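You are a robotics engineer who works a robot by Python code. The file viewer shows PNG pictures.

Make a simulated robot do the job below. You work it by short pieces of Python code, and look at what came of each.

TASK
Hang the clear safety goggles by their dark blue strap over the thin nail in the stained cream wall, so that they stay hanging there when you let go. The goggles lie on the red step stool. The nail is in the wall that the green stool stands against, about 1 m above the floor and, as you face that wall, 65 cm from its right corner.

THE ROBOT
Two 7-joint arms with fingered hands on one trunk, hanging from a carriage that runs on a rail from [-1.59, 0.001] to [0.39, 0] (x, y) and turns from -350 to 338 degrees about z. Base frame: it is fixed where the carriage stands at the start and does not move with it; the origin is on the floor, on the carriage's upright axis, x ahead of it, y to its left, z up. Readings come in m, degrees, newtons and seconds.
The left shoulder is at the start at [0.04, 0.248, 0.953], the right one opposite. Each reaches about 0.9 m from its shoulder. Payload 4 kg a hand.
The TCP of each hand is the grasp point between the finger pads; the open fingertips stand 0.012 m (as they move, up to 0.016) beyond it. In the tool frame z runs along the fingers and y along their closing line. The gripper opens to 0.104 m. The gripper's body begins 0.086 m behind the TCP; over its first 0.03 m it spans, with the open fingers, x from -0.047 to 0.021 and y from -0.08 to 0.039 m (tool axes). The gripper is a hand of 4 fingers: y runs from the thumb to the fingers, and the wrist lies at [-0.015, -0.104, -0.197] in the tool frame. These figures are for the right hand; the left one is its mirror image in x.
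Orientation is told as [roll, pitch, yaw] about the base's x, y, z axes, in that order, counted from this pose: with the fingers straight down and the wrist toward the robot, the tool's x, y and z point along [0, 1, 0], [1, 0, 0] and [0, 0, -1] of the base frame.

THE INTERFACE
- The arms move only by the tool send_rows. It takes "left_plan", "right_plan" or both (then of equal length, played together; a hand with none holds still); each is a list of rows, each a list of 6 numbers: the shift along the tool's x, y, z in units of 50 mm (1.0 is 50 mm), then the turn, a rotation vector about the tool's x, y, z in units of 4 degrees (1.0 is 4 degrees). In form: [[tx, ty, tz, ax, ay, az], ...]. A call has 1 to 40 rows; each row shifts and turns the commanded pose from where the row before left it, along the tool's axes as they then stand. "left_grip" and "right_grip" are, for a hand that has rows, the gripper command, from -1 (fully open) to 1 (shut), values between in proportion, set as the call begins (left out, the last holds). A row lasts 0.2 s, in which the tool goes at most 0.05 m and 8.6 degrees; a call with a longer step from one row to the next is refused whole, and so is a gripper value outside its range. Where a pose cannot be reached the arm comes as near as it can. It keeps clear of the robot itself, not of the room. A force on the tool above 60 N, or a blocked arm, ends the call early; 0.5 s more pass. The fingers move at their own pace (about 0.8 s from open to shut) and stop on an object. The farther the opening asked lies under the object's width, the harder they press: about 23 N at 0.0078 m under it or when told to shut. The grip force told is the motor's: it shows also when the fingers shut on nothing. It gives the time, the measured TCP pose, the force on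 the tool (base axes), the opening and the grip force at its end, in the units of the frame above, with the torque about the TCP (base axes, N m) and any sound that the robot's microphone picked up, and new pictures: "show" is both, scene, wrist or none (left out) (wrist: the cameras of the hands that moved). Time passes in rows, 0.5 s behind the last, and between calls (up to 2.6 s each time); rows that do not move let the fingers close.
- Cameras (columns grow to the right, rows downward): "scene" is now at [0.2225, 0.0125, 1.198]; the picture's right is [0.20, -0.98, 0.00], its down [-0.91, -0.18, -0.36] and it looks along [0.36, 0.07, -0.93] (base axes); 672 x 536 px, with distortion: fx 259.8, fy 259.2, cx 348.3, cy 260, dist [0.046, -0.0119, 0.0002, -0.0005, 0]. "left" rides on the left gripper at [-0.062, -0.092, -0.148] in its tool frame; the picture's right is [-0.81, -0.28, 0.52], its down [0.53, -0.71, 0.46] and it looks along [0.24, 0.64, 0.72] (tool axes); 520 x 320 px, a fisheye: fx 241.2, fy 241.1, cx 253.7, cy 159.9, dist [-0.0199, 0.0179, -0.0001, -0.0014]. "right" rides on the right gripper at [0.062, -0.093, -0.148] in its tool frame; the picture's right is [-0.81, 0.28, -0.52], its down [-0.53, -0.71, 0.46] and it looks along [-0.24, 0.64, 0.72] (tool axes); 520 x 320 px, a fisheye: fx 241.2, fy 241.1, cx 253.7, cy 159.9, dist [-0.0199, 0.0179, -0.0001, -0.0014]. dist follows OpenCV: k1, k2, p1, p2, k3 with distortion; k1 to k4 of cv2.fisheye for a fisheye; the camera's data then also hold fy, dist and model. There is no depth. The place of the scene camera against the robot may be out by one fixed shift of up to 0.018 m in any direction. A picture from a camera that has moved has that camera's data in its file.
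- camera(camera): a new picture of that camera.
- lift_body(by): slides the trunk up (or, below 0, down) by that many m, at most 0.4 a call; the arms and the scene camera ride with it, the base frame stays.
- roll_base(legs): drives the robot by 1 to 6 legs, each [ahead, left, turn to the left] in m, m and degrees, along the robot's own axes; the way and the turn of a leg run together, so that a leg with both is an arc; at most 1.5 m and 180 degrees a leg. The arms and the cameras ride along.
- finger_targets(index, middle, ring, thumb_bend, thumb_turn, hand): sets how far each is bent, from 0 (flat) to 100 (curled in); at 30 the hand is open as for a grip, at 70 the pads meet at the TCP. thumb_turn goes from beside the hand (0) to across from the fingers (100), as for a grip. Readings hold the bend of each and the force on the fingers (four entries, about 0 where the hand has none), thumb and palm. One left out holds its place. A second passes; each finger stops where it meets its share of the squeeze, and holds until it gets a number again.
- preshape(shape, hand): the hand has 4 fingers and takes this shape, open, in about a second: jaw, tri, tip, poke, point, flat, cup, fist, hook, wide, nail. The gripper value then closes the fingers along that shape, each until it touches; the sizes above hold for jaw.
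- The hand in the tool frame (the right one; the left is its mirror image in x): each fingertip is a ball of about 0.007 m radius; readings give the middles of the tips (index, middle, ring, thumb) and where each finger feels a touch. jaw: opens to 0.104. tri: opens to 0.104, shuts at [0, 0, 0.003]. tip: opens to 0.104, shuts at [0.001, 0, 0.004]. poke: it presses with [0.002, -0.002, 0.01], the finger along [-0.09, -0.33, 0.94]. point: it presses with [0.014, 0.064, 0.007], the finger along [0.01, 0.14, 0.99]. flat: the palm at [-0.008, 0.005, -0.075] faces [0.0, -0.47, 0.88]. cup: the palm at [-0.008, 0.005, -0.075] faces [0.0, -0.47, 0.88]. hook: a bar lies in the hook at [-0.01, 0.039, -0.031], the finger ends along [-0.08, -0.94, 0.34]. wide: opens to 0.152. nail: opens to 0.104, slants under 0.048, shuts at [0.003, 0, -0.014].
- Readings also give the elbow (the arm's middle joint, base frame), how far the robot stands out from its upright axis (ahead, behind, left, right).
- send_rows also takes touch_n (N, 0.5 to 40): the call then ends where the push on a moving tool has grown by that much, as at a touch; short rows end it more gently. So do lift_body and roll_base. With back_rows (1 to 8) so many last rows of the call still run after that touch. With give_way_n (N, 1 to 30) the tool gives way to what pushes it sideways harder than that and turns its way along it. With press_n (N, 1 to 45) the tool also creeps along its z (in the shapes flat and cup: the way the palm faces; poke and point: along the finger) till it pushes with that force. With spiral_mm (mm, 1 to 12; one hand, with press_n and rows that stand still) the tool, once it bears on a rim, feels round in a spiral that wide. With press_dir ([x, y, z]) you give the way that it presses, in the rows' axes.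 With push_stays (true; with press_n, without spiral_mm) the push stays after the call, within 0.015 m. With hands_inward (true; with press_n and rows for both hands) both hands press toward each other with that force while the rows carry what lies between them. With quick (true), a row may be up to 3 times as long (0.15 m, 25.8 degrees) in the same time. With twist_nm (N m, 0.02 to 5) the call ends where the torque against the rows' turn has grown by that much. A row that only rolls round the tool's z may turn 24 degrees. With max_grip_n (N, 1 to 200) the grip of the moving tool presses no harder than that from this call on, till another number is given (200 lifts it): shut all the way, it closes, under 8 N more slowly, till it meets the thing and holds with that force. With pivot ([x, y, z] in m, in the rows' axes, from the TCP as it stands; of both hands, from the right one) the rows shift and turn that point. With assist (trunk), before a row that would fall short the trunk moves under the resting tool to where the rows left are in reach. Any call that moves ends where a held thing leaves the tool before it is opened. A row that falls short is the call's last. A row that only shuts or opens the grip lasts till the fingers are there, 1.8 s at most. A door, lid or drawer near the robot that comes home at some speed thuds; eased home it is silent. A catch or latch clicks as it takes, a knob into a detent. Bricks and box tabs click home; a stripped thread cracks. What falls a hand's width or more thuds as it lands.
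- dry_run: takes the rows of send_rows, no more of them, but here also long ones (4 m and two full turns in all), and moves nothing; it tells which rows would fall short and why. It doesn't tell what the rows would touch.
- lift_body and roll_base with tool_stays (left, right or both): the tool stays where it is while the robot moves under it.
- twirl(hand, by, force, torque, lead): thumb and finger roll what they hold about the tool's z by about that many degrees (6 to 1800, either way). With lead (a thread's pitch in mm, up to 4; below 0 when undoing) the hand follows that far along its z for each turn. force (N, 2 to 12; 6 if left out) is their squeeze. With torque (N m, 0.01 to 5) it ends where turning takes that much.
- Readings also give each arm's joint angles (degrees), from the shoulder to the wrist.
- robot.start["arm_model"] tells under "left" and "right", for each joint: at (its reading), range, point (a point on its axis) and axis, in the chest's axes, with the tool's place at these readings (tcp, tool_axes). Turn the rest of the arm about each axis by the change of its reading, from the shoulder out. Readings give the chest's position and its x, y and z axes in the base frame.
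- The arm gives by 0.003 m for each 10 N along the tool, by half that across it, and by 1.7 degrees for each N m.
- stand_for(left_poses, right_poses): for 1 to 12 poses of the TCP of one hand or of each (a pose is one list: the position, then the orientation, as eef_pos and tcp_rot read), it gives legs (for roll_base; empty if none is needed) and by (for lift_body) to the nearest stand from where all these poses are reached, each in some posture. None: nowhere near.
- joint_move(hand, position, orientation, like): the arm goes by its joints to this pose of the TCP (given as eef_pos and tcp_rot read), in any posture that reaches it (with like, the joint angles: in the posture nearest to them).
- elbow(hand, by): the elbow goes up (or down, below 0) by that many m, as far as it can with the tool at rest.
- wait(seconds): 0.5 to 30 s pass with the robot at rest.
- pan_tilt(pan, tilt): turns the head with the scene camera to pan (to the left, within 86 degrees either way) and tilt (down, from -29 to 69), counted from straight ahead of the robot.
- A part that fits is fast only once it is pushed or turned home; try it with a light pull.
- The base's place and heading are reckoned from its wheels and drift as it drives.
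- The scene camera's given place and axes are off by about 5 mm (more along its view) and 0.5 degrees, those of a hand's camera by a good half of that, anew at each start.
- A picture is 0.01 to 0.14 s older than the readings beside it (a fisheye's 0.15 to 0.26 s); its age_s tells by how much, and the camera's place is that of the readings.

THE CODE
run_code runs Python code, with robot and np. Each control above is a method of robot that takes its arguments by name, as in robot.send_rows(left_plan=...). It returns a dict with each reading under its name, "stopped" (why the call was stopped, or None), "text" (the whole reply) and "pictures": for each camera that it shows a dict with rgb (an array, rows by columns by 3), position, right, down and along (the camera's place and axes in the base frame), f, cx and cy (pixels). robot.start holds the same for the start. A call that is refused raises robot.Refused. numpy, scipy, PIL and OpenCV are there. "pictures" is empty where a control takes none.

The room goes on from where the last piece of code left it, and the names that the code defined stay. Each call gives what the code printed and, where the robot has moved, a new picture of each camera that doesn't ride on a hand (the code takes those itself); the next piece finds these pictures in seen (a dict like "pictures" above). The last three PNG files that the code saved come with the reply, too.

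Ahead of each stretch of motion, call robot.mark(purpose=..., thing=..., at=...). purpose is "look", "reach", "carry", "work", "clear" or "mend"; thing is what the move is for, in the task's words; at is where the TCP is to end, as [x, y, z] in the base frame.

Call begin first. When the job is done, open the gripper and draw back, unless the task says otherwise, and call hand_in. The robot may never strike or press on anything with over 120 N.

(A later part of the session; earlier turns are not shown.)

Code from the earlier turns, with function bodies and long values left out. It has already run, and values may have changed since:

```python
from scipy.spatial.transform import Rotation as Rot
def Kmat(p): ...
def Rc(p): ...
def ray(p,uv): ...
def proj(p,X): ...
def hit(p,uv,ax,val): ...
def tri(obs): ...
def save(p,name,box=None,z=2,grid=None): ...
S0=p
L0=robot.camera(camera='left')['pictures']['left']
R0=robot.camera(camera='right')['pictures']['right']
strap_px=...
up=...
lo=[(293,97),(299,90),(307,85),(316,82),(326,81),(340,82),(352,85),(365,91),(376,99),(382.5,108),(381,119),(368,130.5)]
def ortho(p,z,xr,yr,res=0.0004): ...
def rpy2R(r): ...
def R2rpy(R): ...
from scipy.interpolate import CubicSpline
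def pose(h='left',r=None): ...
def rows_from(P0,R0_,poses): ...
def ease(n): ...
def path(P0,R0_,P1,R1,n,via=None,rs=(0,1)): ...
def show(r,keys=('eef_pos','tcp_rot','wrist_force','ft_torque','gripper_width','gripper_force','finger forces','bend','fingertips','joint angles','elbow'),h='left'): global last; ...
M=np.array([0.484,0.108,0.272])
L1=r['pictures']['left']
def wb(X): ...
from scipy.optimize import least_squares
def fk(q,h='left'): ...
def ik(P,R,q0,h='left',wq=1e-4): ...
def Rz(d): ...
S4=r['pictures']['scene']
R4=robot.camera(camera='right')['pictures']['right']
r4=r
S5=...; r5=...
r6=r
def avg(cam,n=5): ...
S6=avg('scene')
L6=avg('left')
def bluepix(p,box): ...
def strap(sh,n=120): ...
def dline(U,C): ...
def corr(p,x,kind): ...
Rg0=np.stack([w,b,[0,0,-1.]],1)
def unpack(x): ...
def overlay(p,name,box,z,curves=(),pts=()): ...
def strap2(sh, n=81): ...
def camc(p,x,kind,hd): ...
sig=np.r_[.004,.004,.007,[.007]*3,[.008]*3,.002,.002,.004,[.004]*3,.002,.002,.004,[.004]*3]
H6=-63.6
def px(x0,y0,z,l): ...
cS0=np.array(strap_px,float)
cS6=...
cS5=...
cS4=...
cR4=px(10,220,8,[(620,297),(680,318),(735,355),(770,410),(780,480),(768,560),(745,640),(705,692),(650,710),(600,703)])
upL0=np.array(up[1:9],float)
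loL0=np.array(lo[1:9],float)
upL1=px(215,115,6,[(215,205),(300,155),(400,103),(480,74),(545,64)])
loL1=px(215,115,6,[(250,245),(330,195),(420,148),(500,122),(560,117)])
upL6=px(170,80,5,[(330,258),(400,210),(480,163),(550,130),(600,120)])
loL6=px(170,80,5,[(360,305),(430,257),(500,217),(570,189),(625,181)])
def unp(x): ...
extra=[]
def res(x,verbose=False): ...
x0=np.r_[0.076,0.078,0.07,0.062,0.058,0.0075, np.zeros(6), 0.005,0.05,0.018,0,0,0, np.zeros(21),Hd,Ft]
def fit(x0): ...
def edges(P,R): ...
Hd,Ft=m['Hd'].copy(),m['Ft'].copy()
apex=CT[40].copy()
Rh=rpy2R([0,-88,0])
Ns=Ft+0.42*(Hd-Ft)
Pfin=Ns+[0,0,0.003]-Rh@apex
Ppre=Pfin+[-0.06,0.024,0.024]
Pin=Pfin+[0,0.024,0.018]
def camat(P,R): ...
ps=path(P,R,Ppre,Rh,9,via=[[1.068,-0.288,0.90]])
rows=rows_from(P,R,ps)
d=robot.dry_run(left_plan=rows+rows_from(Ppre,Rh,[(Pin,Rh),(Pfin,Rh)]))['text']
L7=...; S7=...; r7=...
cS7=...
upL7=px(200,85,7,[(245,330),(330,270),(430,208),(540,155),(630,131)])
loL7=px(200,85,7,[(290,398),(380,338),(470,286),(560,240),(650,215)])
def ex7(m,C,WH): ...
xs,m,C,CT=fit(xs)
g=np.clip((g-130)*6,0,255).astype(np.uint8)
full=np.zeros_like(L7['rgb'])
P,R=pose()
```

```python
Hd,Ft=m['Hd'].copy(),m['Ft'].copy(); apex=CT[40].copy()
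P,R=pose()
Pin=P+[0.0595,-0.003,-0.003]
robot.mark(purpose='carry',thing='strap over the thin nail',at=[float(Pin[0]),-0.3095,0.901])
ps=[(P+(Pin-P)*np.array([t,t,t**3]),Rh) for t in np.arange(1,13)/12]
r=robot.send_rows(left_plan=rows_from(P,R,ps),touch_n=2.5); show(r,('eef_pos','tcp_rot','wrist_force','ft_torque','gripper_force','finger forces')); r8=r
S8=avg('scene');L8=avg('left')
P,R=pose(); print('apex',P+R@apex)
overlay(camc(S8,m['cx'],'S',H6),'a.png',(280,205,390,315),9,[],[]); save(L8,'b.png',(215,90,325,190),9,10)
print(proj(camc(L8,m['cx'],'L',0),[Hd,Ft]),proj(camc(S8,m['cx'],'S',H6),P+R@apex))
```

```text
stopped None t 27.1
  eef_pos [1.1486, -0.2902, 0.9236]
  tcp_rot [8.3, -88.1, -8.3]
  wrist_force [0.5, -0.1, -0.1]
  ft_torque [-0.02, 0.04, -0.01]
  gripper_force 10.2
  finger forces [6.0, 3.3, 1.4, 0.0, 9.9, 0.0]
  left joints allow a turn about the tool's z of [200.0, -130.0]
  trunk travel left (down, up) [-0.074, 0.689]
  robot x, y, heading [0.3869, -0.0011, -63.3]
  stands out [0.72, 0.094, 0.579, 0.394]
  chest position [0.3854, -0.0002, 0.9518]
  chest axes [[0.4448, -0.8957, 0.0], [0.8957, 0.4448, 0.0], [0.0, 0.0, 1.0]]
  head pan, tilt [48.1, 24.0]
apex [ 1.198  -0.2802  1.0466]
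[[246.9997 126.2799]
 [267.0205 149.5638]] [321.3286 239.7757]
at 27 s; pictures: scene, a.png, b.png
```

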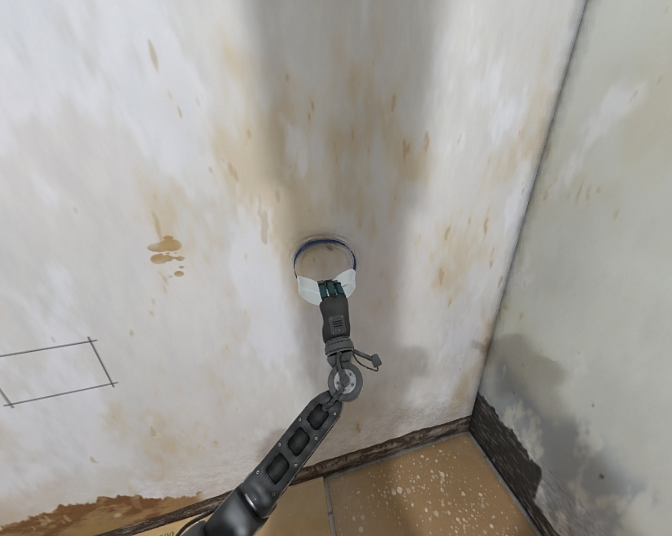

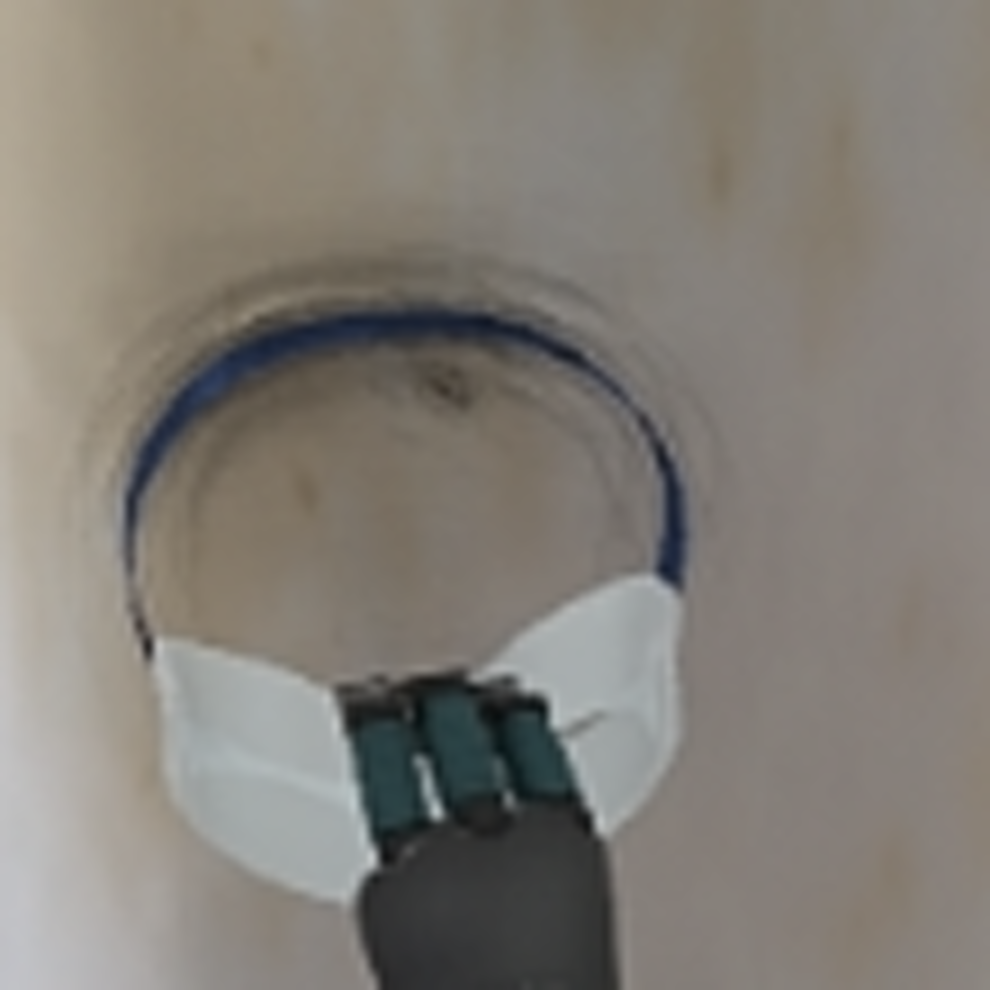

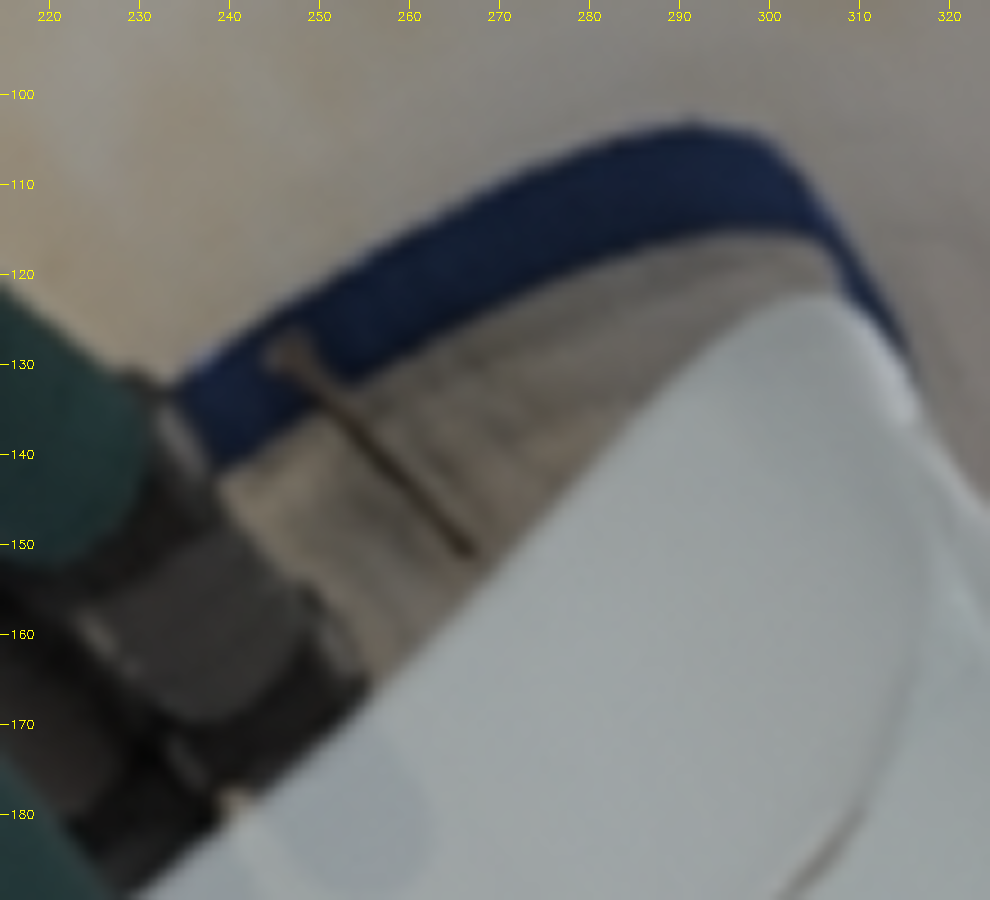

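```python
P,R=pose()
P1=np.array([P[0]+0.0005,-0.299-apex[0],P[2]-0.018])
ps=[(P+(P1-P)*np.array([t,np.sin(t*np.pi/2),t]),Rh) for t in np.arange(1,7)/6]+[(P1-[0,0,0.001*k],Rh) for k in range(1,11)]
robot.mark(purpose='carry',thing='strap onto the thin nail',at=(P1-[0,0,0.004]).tolist())
r=robot.send_rows(left_plan=rows_from(P,R,ps),touch_n=1.2); show(r,('eef_pos','tcp_rot','wrist_force','ft_torque','gripper_force','finger forces')); r9=r
S9=avg('scene');L9=avg('left')
P,R=pose(); print('apex',P+R@apex)
save(S9,'a.png',(280,205,390,315),9,10); save(L9,'b.png',(200,90,325,190),8,10)
print(proj(camc(L9,m['cx'],'L',0),[Hd,Ft]))
```

```text
stopped stopped in row 9 (left hand): the force on the tool changed by as much as was asked; the commanded pose now lies on the row's line, as far along as the tool got t 29.4
  eef_pos [1.1495, -0.3095, 0.9056]
  tcp_rot [-5.9, -87.9, 6.0]
  wrist_force [0.3, -0.6, 0.6]
  ft_torque [-0.03, 0.04, 0.01]
  gripper_force 10.1
  finger forces [5.7, 3.5, 1.2, 0.1, 9.9, 0.0]
  left joints allow a turn about the tool's z of [270.0, -120.0]
  trunk travel left (down, up) [-0.074, 0.689]
  robot x, y, heading [0.3869, -0.0011, -63.3]
  stands out [0.72, 0.094, 0.572, 0.394]
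  chest position [0.3855, -0.0002, 0.9518]
  chest axes [[0.4448, -0.8956, 0.0], [0.8956, 0.4448, 0.0001], [-0.0001, 0.0, 1.0]]
  head pan, tilt [48.1, 24.0]
  stopped in row 9 (left hand) the force on the tool changed by as much as was asked; the commanded pose now lies on the row's line, as far along as the tool got
apex [ 1.1994 -0.2983  1.0283]
[[229.4678 123.8177]
 [249.5983 145.9585]]
at 29 s; pictures: scene, a.png, b.png
```

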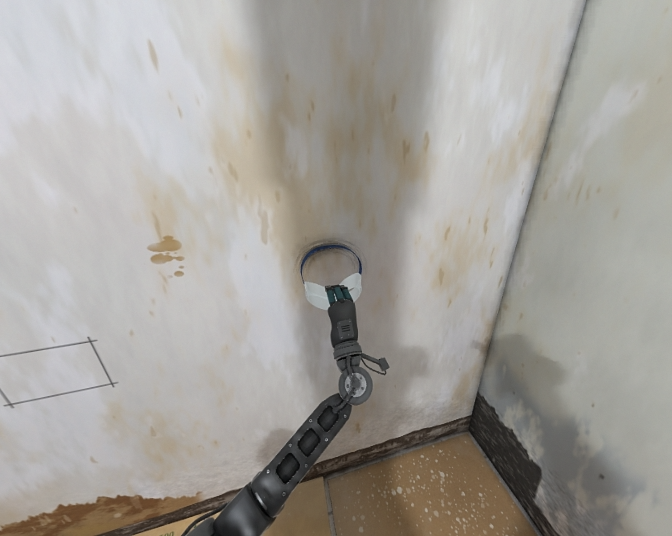

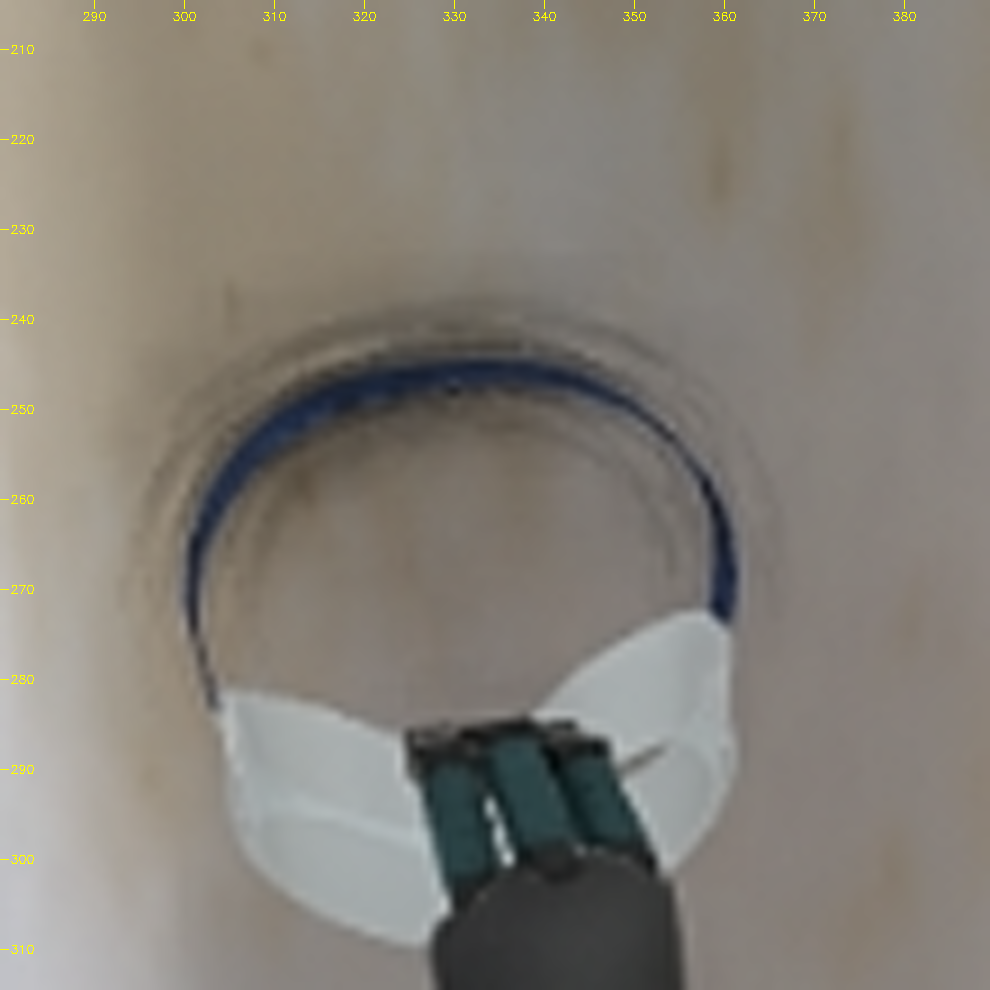

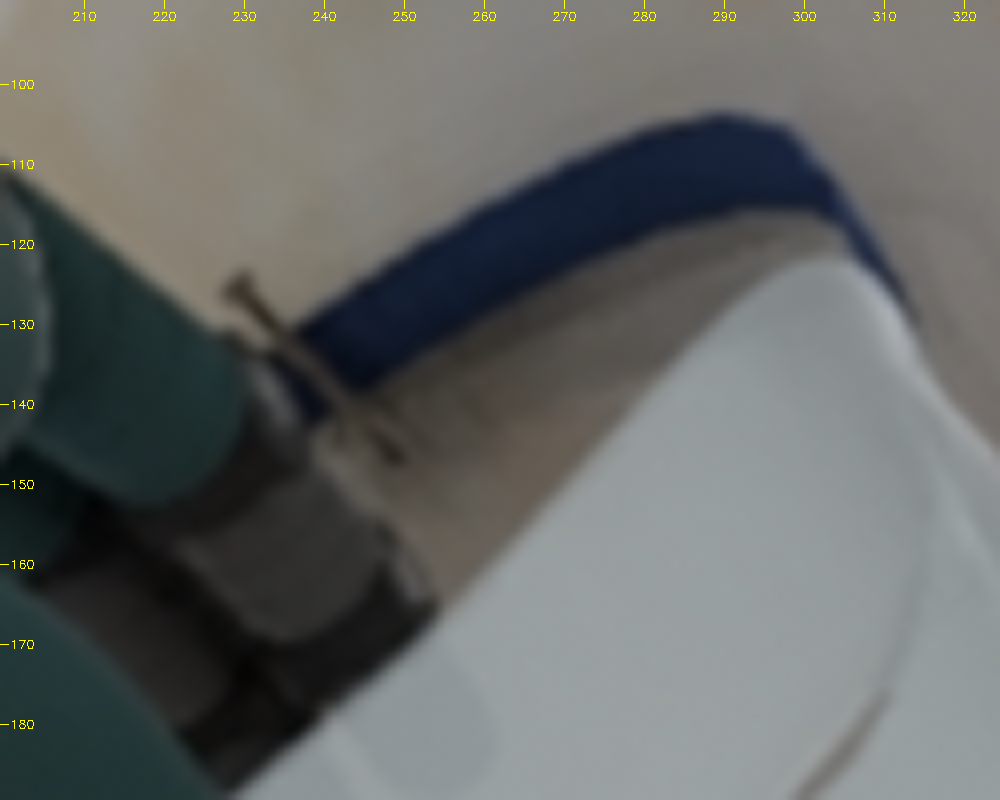

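```python
P,R=pose()
Pout=P+[-0.15,0.0,-0.02]
robot.mark(purpose='clear',thing='clear safety goggles',at=Pout.tolist())
r=robot.send_rows(left_plan=[[0]*6]*3,left_grip=-0.7); show(r,('eef_pos','wrist_force','mean force','gripper_width','gripper_force','finger forces','fingertips'))
S10=avg('scene',2);L10=avg('left',2)
save(S10,'a.png',(280,215,390,325),9,10); save(L10,'b.png',(180,85,360,290),5,10)
```

```text
stopped None t 30.9
  eef_pos [1.1492, -0.3097, 0.9055]
  wrist_force [-0.8, 0.2, -0.3]
  mean force [0.21, 0.13, 0.06]
  gripper_width 0.0913
  gripper_force 0.0
  finger forces [0.1, 0.0, 0.1, 0.0, 0.0, 0.0]
  fingertips [[-0.0054, 0.0518, 0.0049], [0.0113, 0.051, 0.0043], [0.0267, 0.0521, -0.0002], [-0.0005, -0.0529, 0.003]]
  left joints allow a turn about the tool's z of [270.0, -120.0]
  trunk travel left (down, up) [-0.074, 0.689]
  robot x, y, heading [0.3869, -0.0011, -63.3]
  stands out [0.72, 0.094, 0.572, 0.394]
  chest position [0.3854, -0.0003, 0.9518]
  chest axes [[0.4448, -0.8957, 0.0], [0.8957, 0.4448, 0.0], [0.0, 0.0, 1.0]]
  head pan, tilt [48.1, 24.0]
at 31 s; pictures: scene, a.png, b.png
```

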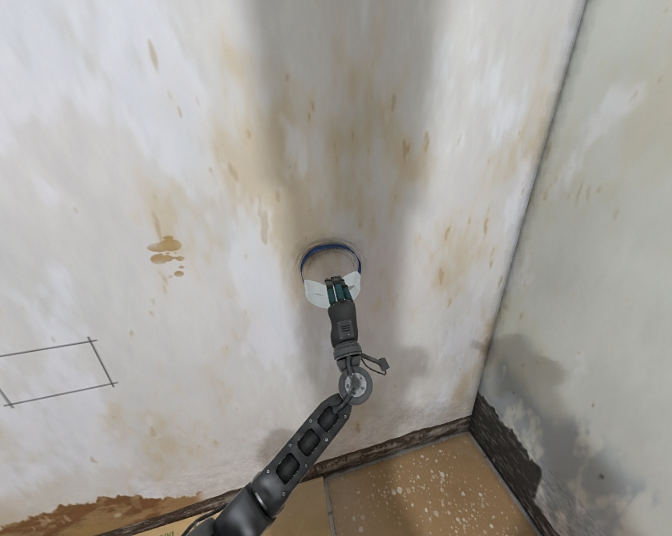

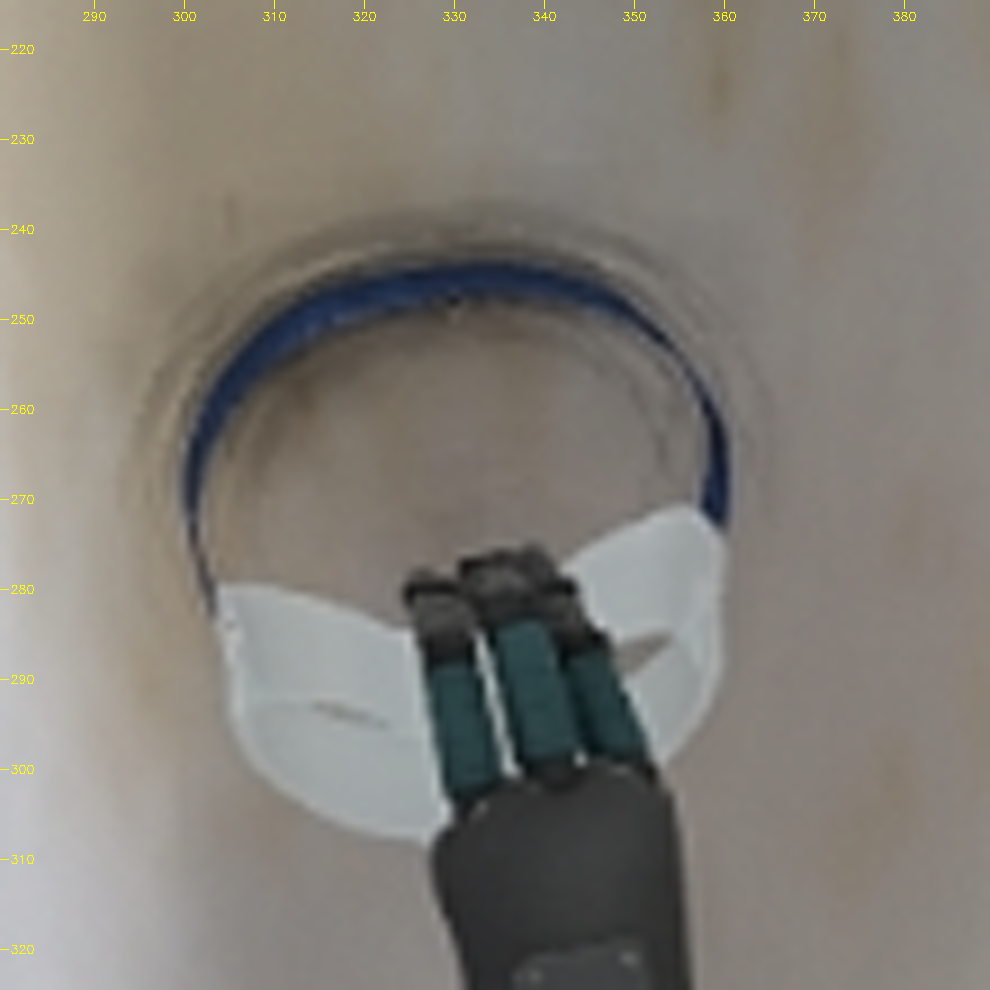

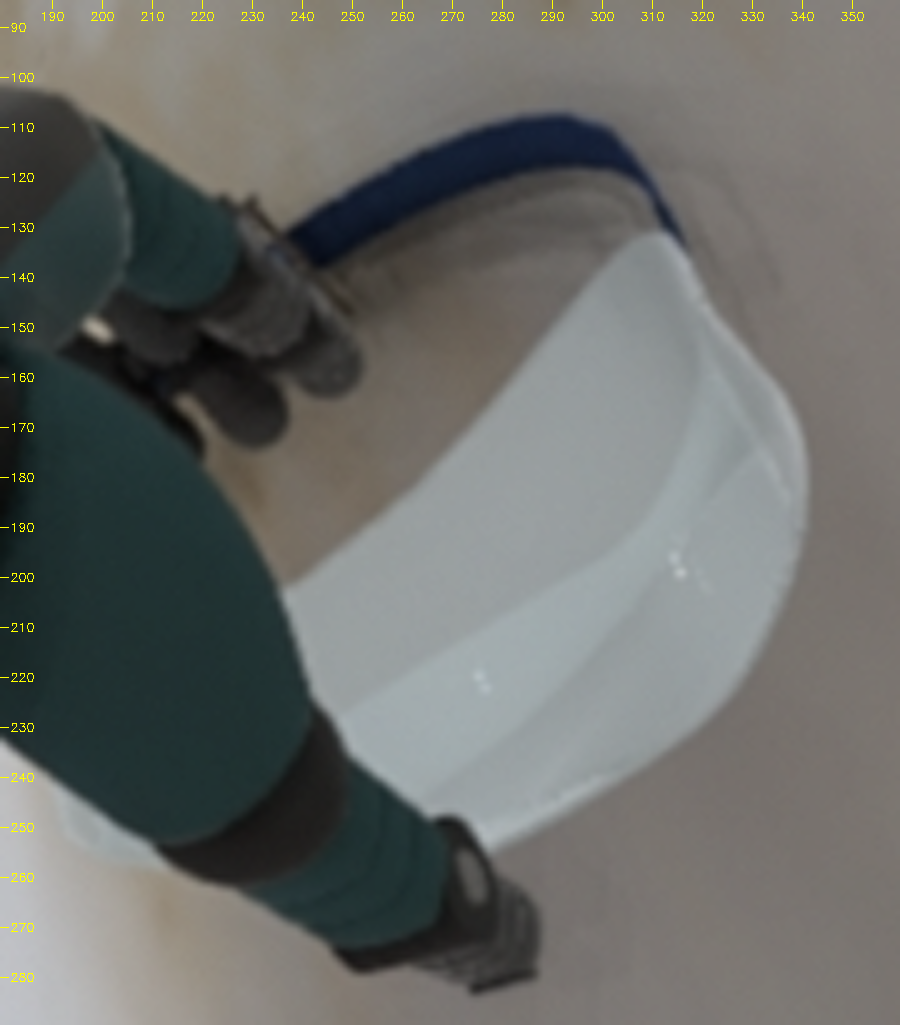

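```python
P,R=pose()
Pout=P+[-0.16,0.01,-0.04]
robot.mark(purpose='clear',thing='clear safety goggles',at=Pout.tolist())
ps=path(P,R,Pout,R,8,via=[P+[-0.10,0,0]])
r=robot.send_rows(left_plan=rows_from(P,R,ps),left_grip=-1); show(r,('eef_pos','wrist_force','gripper_width','finger forces'))
Sa=avg('scene',2);La=avg('left',2)
r=robot.wait(seconds=2); print(r['stopped'],[l for l in r['text'].splitlines() if 'sound' in l.lower()])
Sb=avg('scene',2);Lb=avg('left',2)
save(np.hstack([Sa['rgb'][215:345,275:395],Sb['rgb'][215:345,275:395]]),'a.png',None,6)
save(np.hstack([La['rgb'][90:290,220:390],Lb['rgb'][90:290,220:390]]),'b.png',None,4.5)
print('corner',hit(camc(Sb,m['cx'],'S',H6),(508,275),0,Ft[0]),'nail',Ft)
```

```text
stopped None t 32.9
  eef_pos [0.9886, -0.301, 0.8658]
  wrist_force [0.1, 0.4, 0.8]
  gripper_width 0.0952
  finger forces [0.0, 0.0, 0.0, 0.0, 0.0, 0.1]
  left joints allow a turn about the tool's z of [150.0, -120.0]
  trunk travel left (down, up) [-0.074, 0.689]
  robot x, y, heading [0.3869, -0.001, -63.3]
  stands out [0.72, 0.094, 0.431, 0.394]
  chest position [0.3851, -0.0002, 0.9518]
  chest axes [[0.4447, -0.8957, -0.0001], [0.8957, 0.4447, -0.0001], [0.0002, -0.0001, 1.0]]
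  head pan, tilt [48.1, 24.0]
None []
corner [ 1.2153 -0.9453  0.8383] nail [ 1.2153 -0.2987  1.0176]
at 36 s; pictures: scene, a.png, b.png
```

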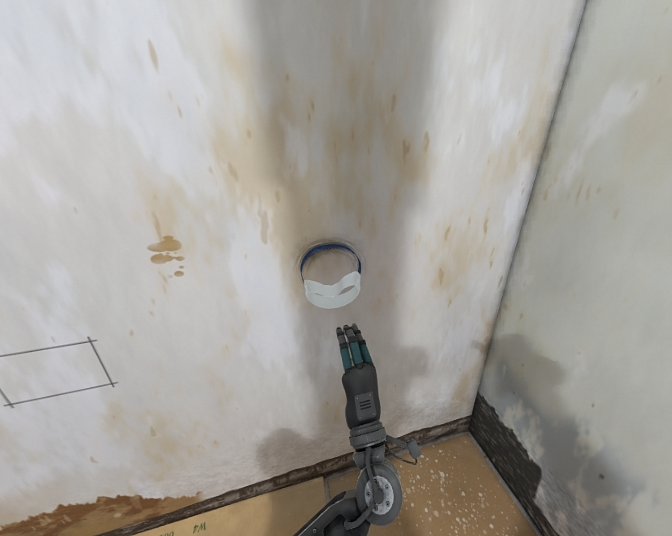

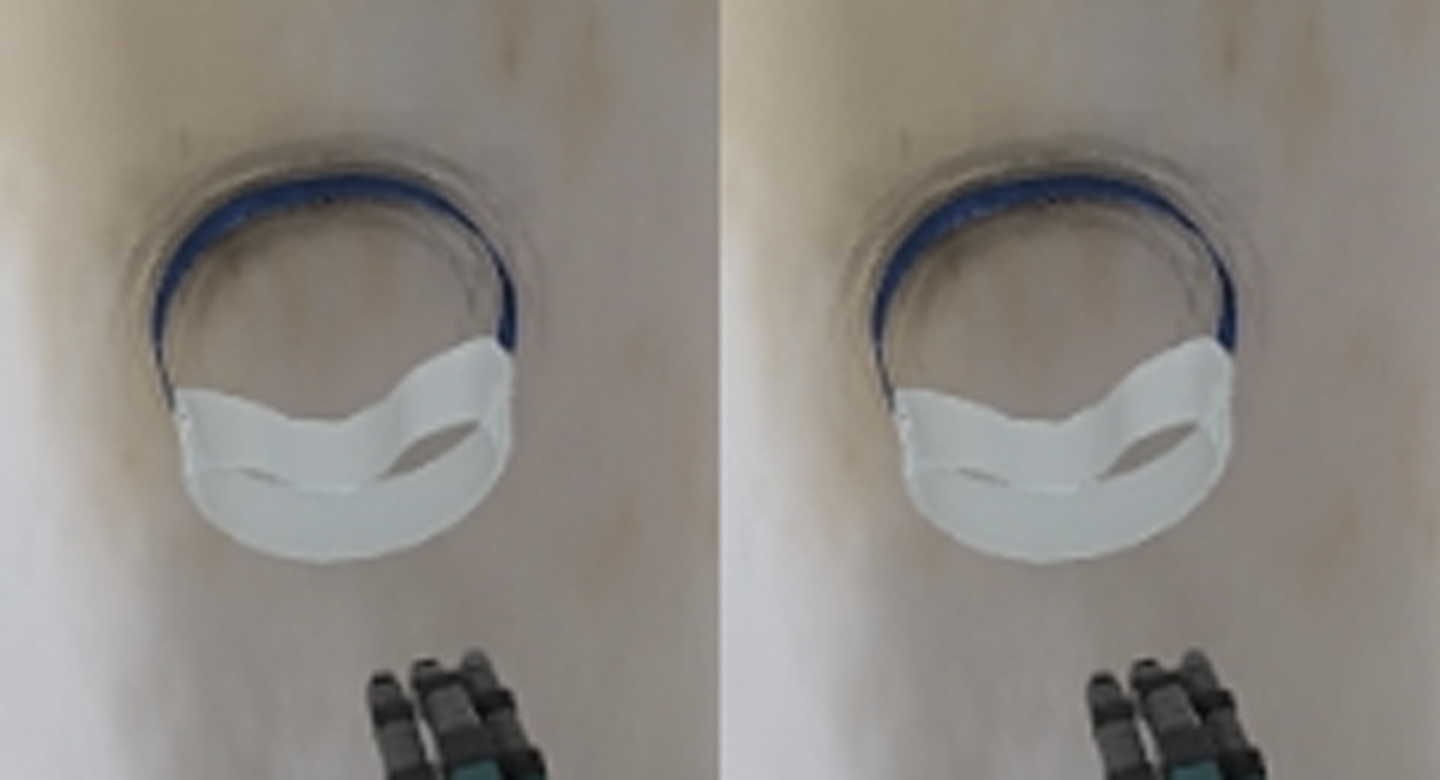

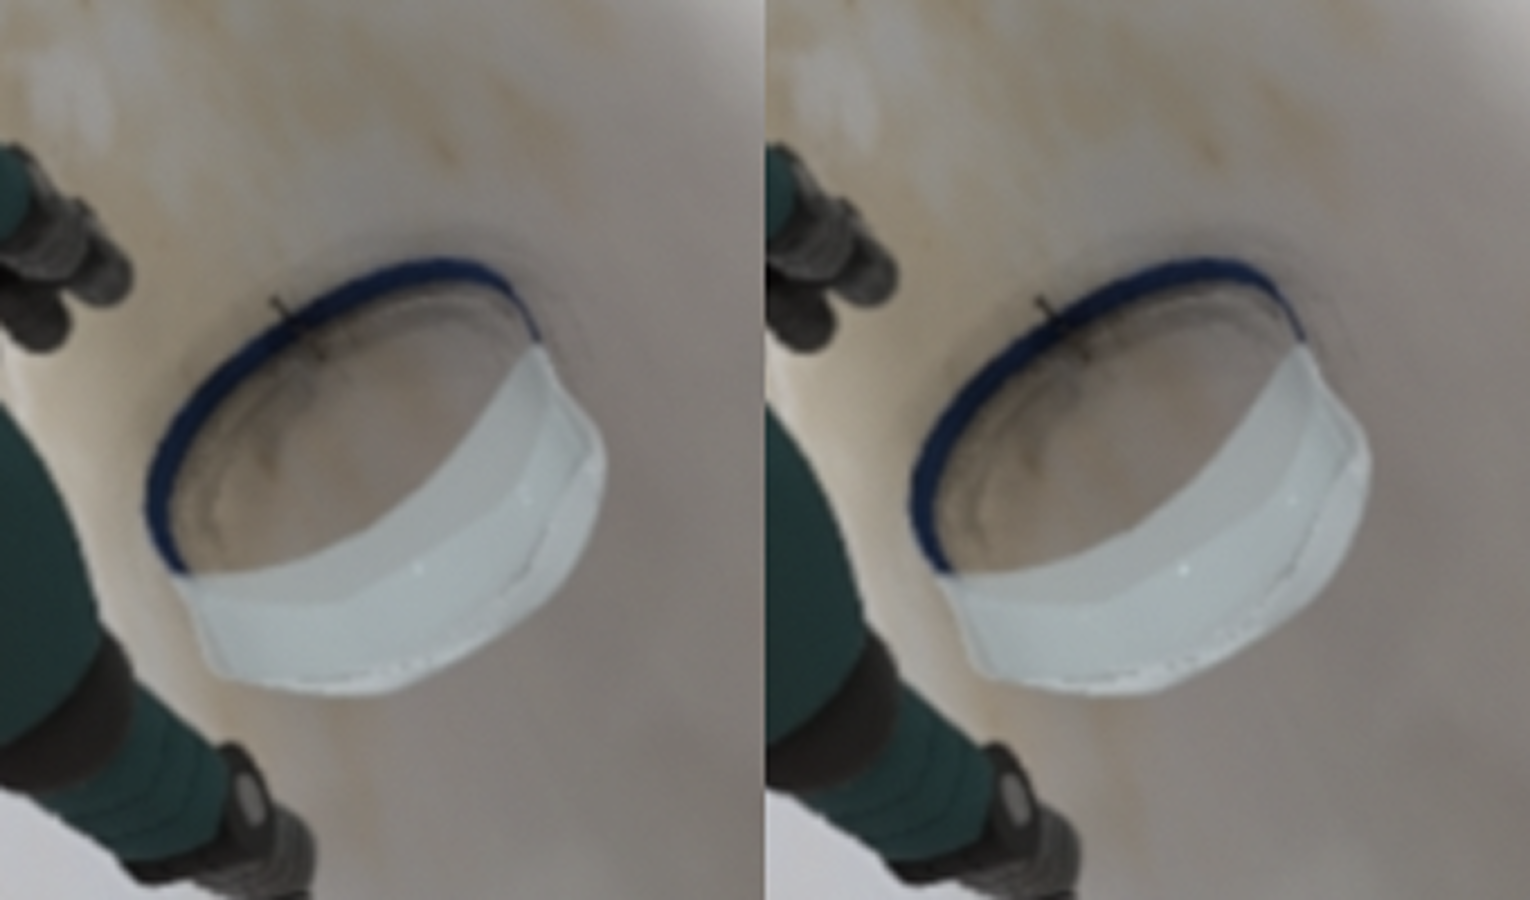

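Request:
hand_in()

```text
Handed in.
```

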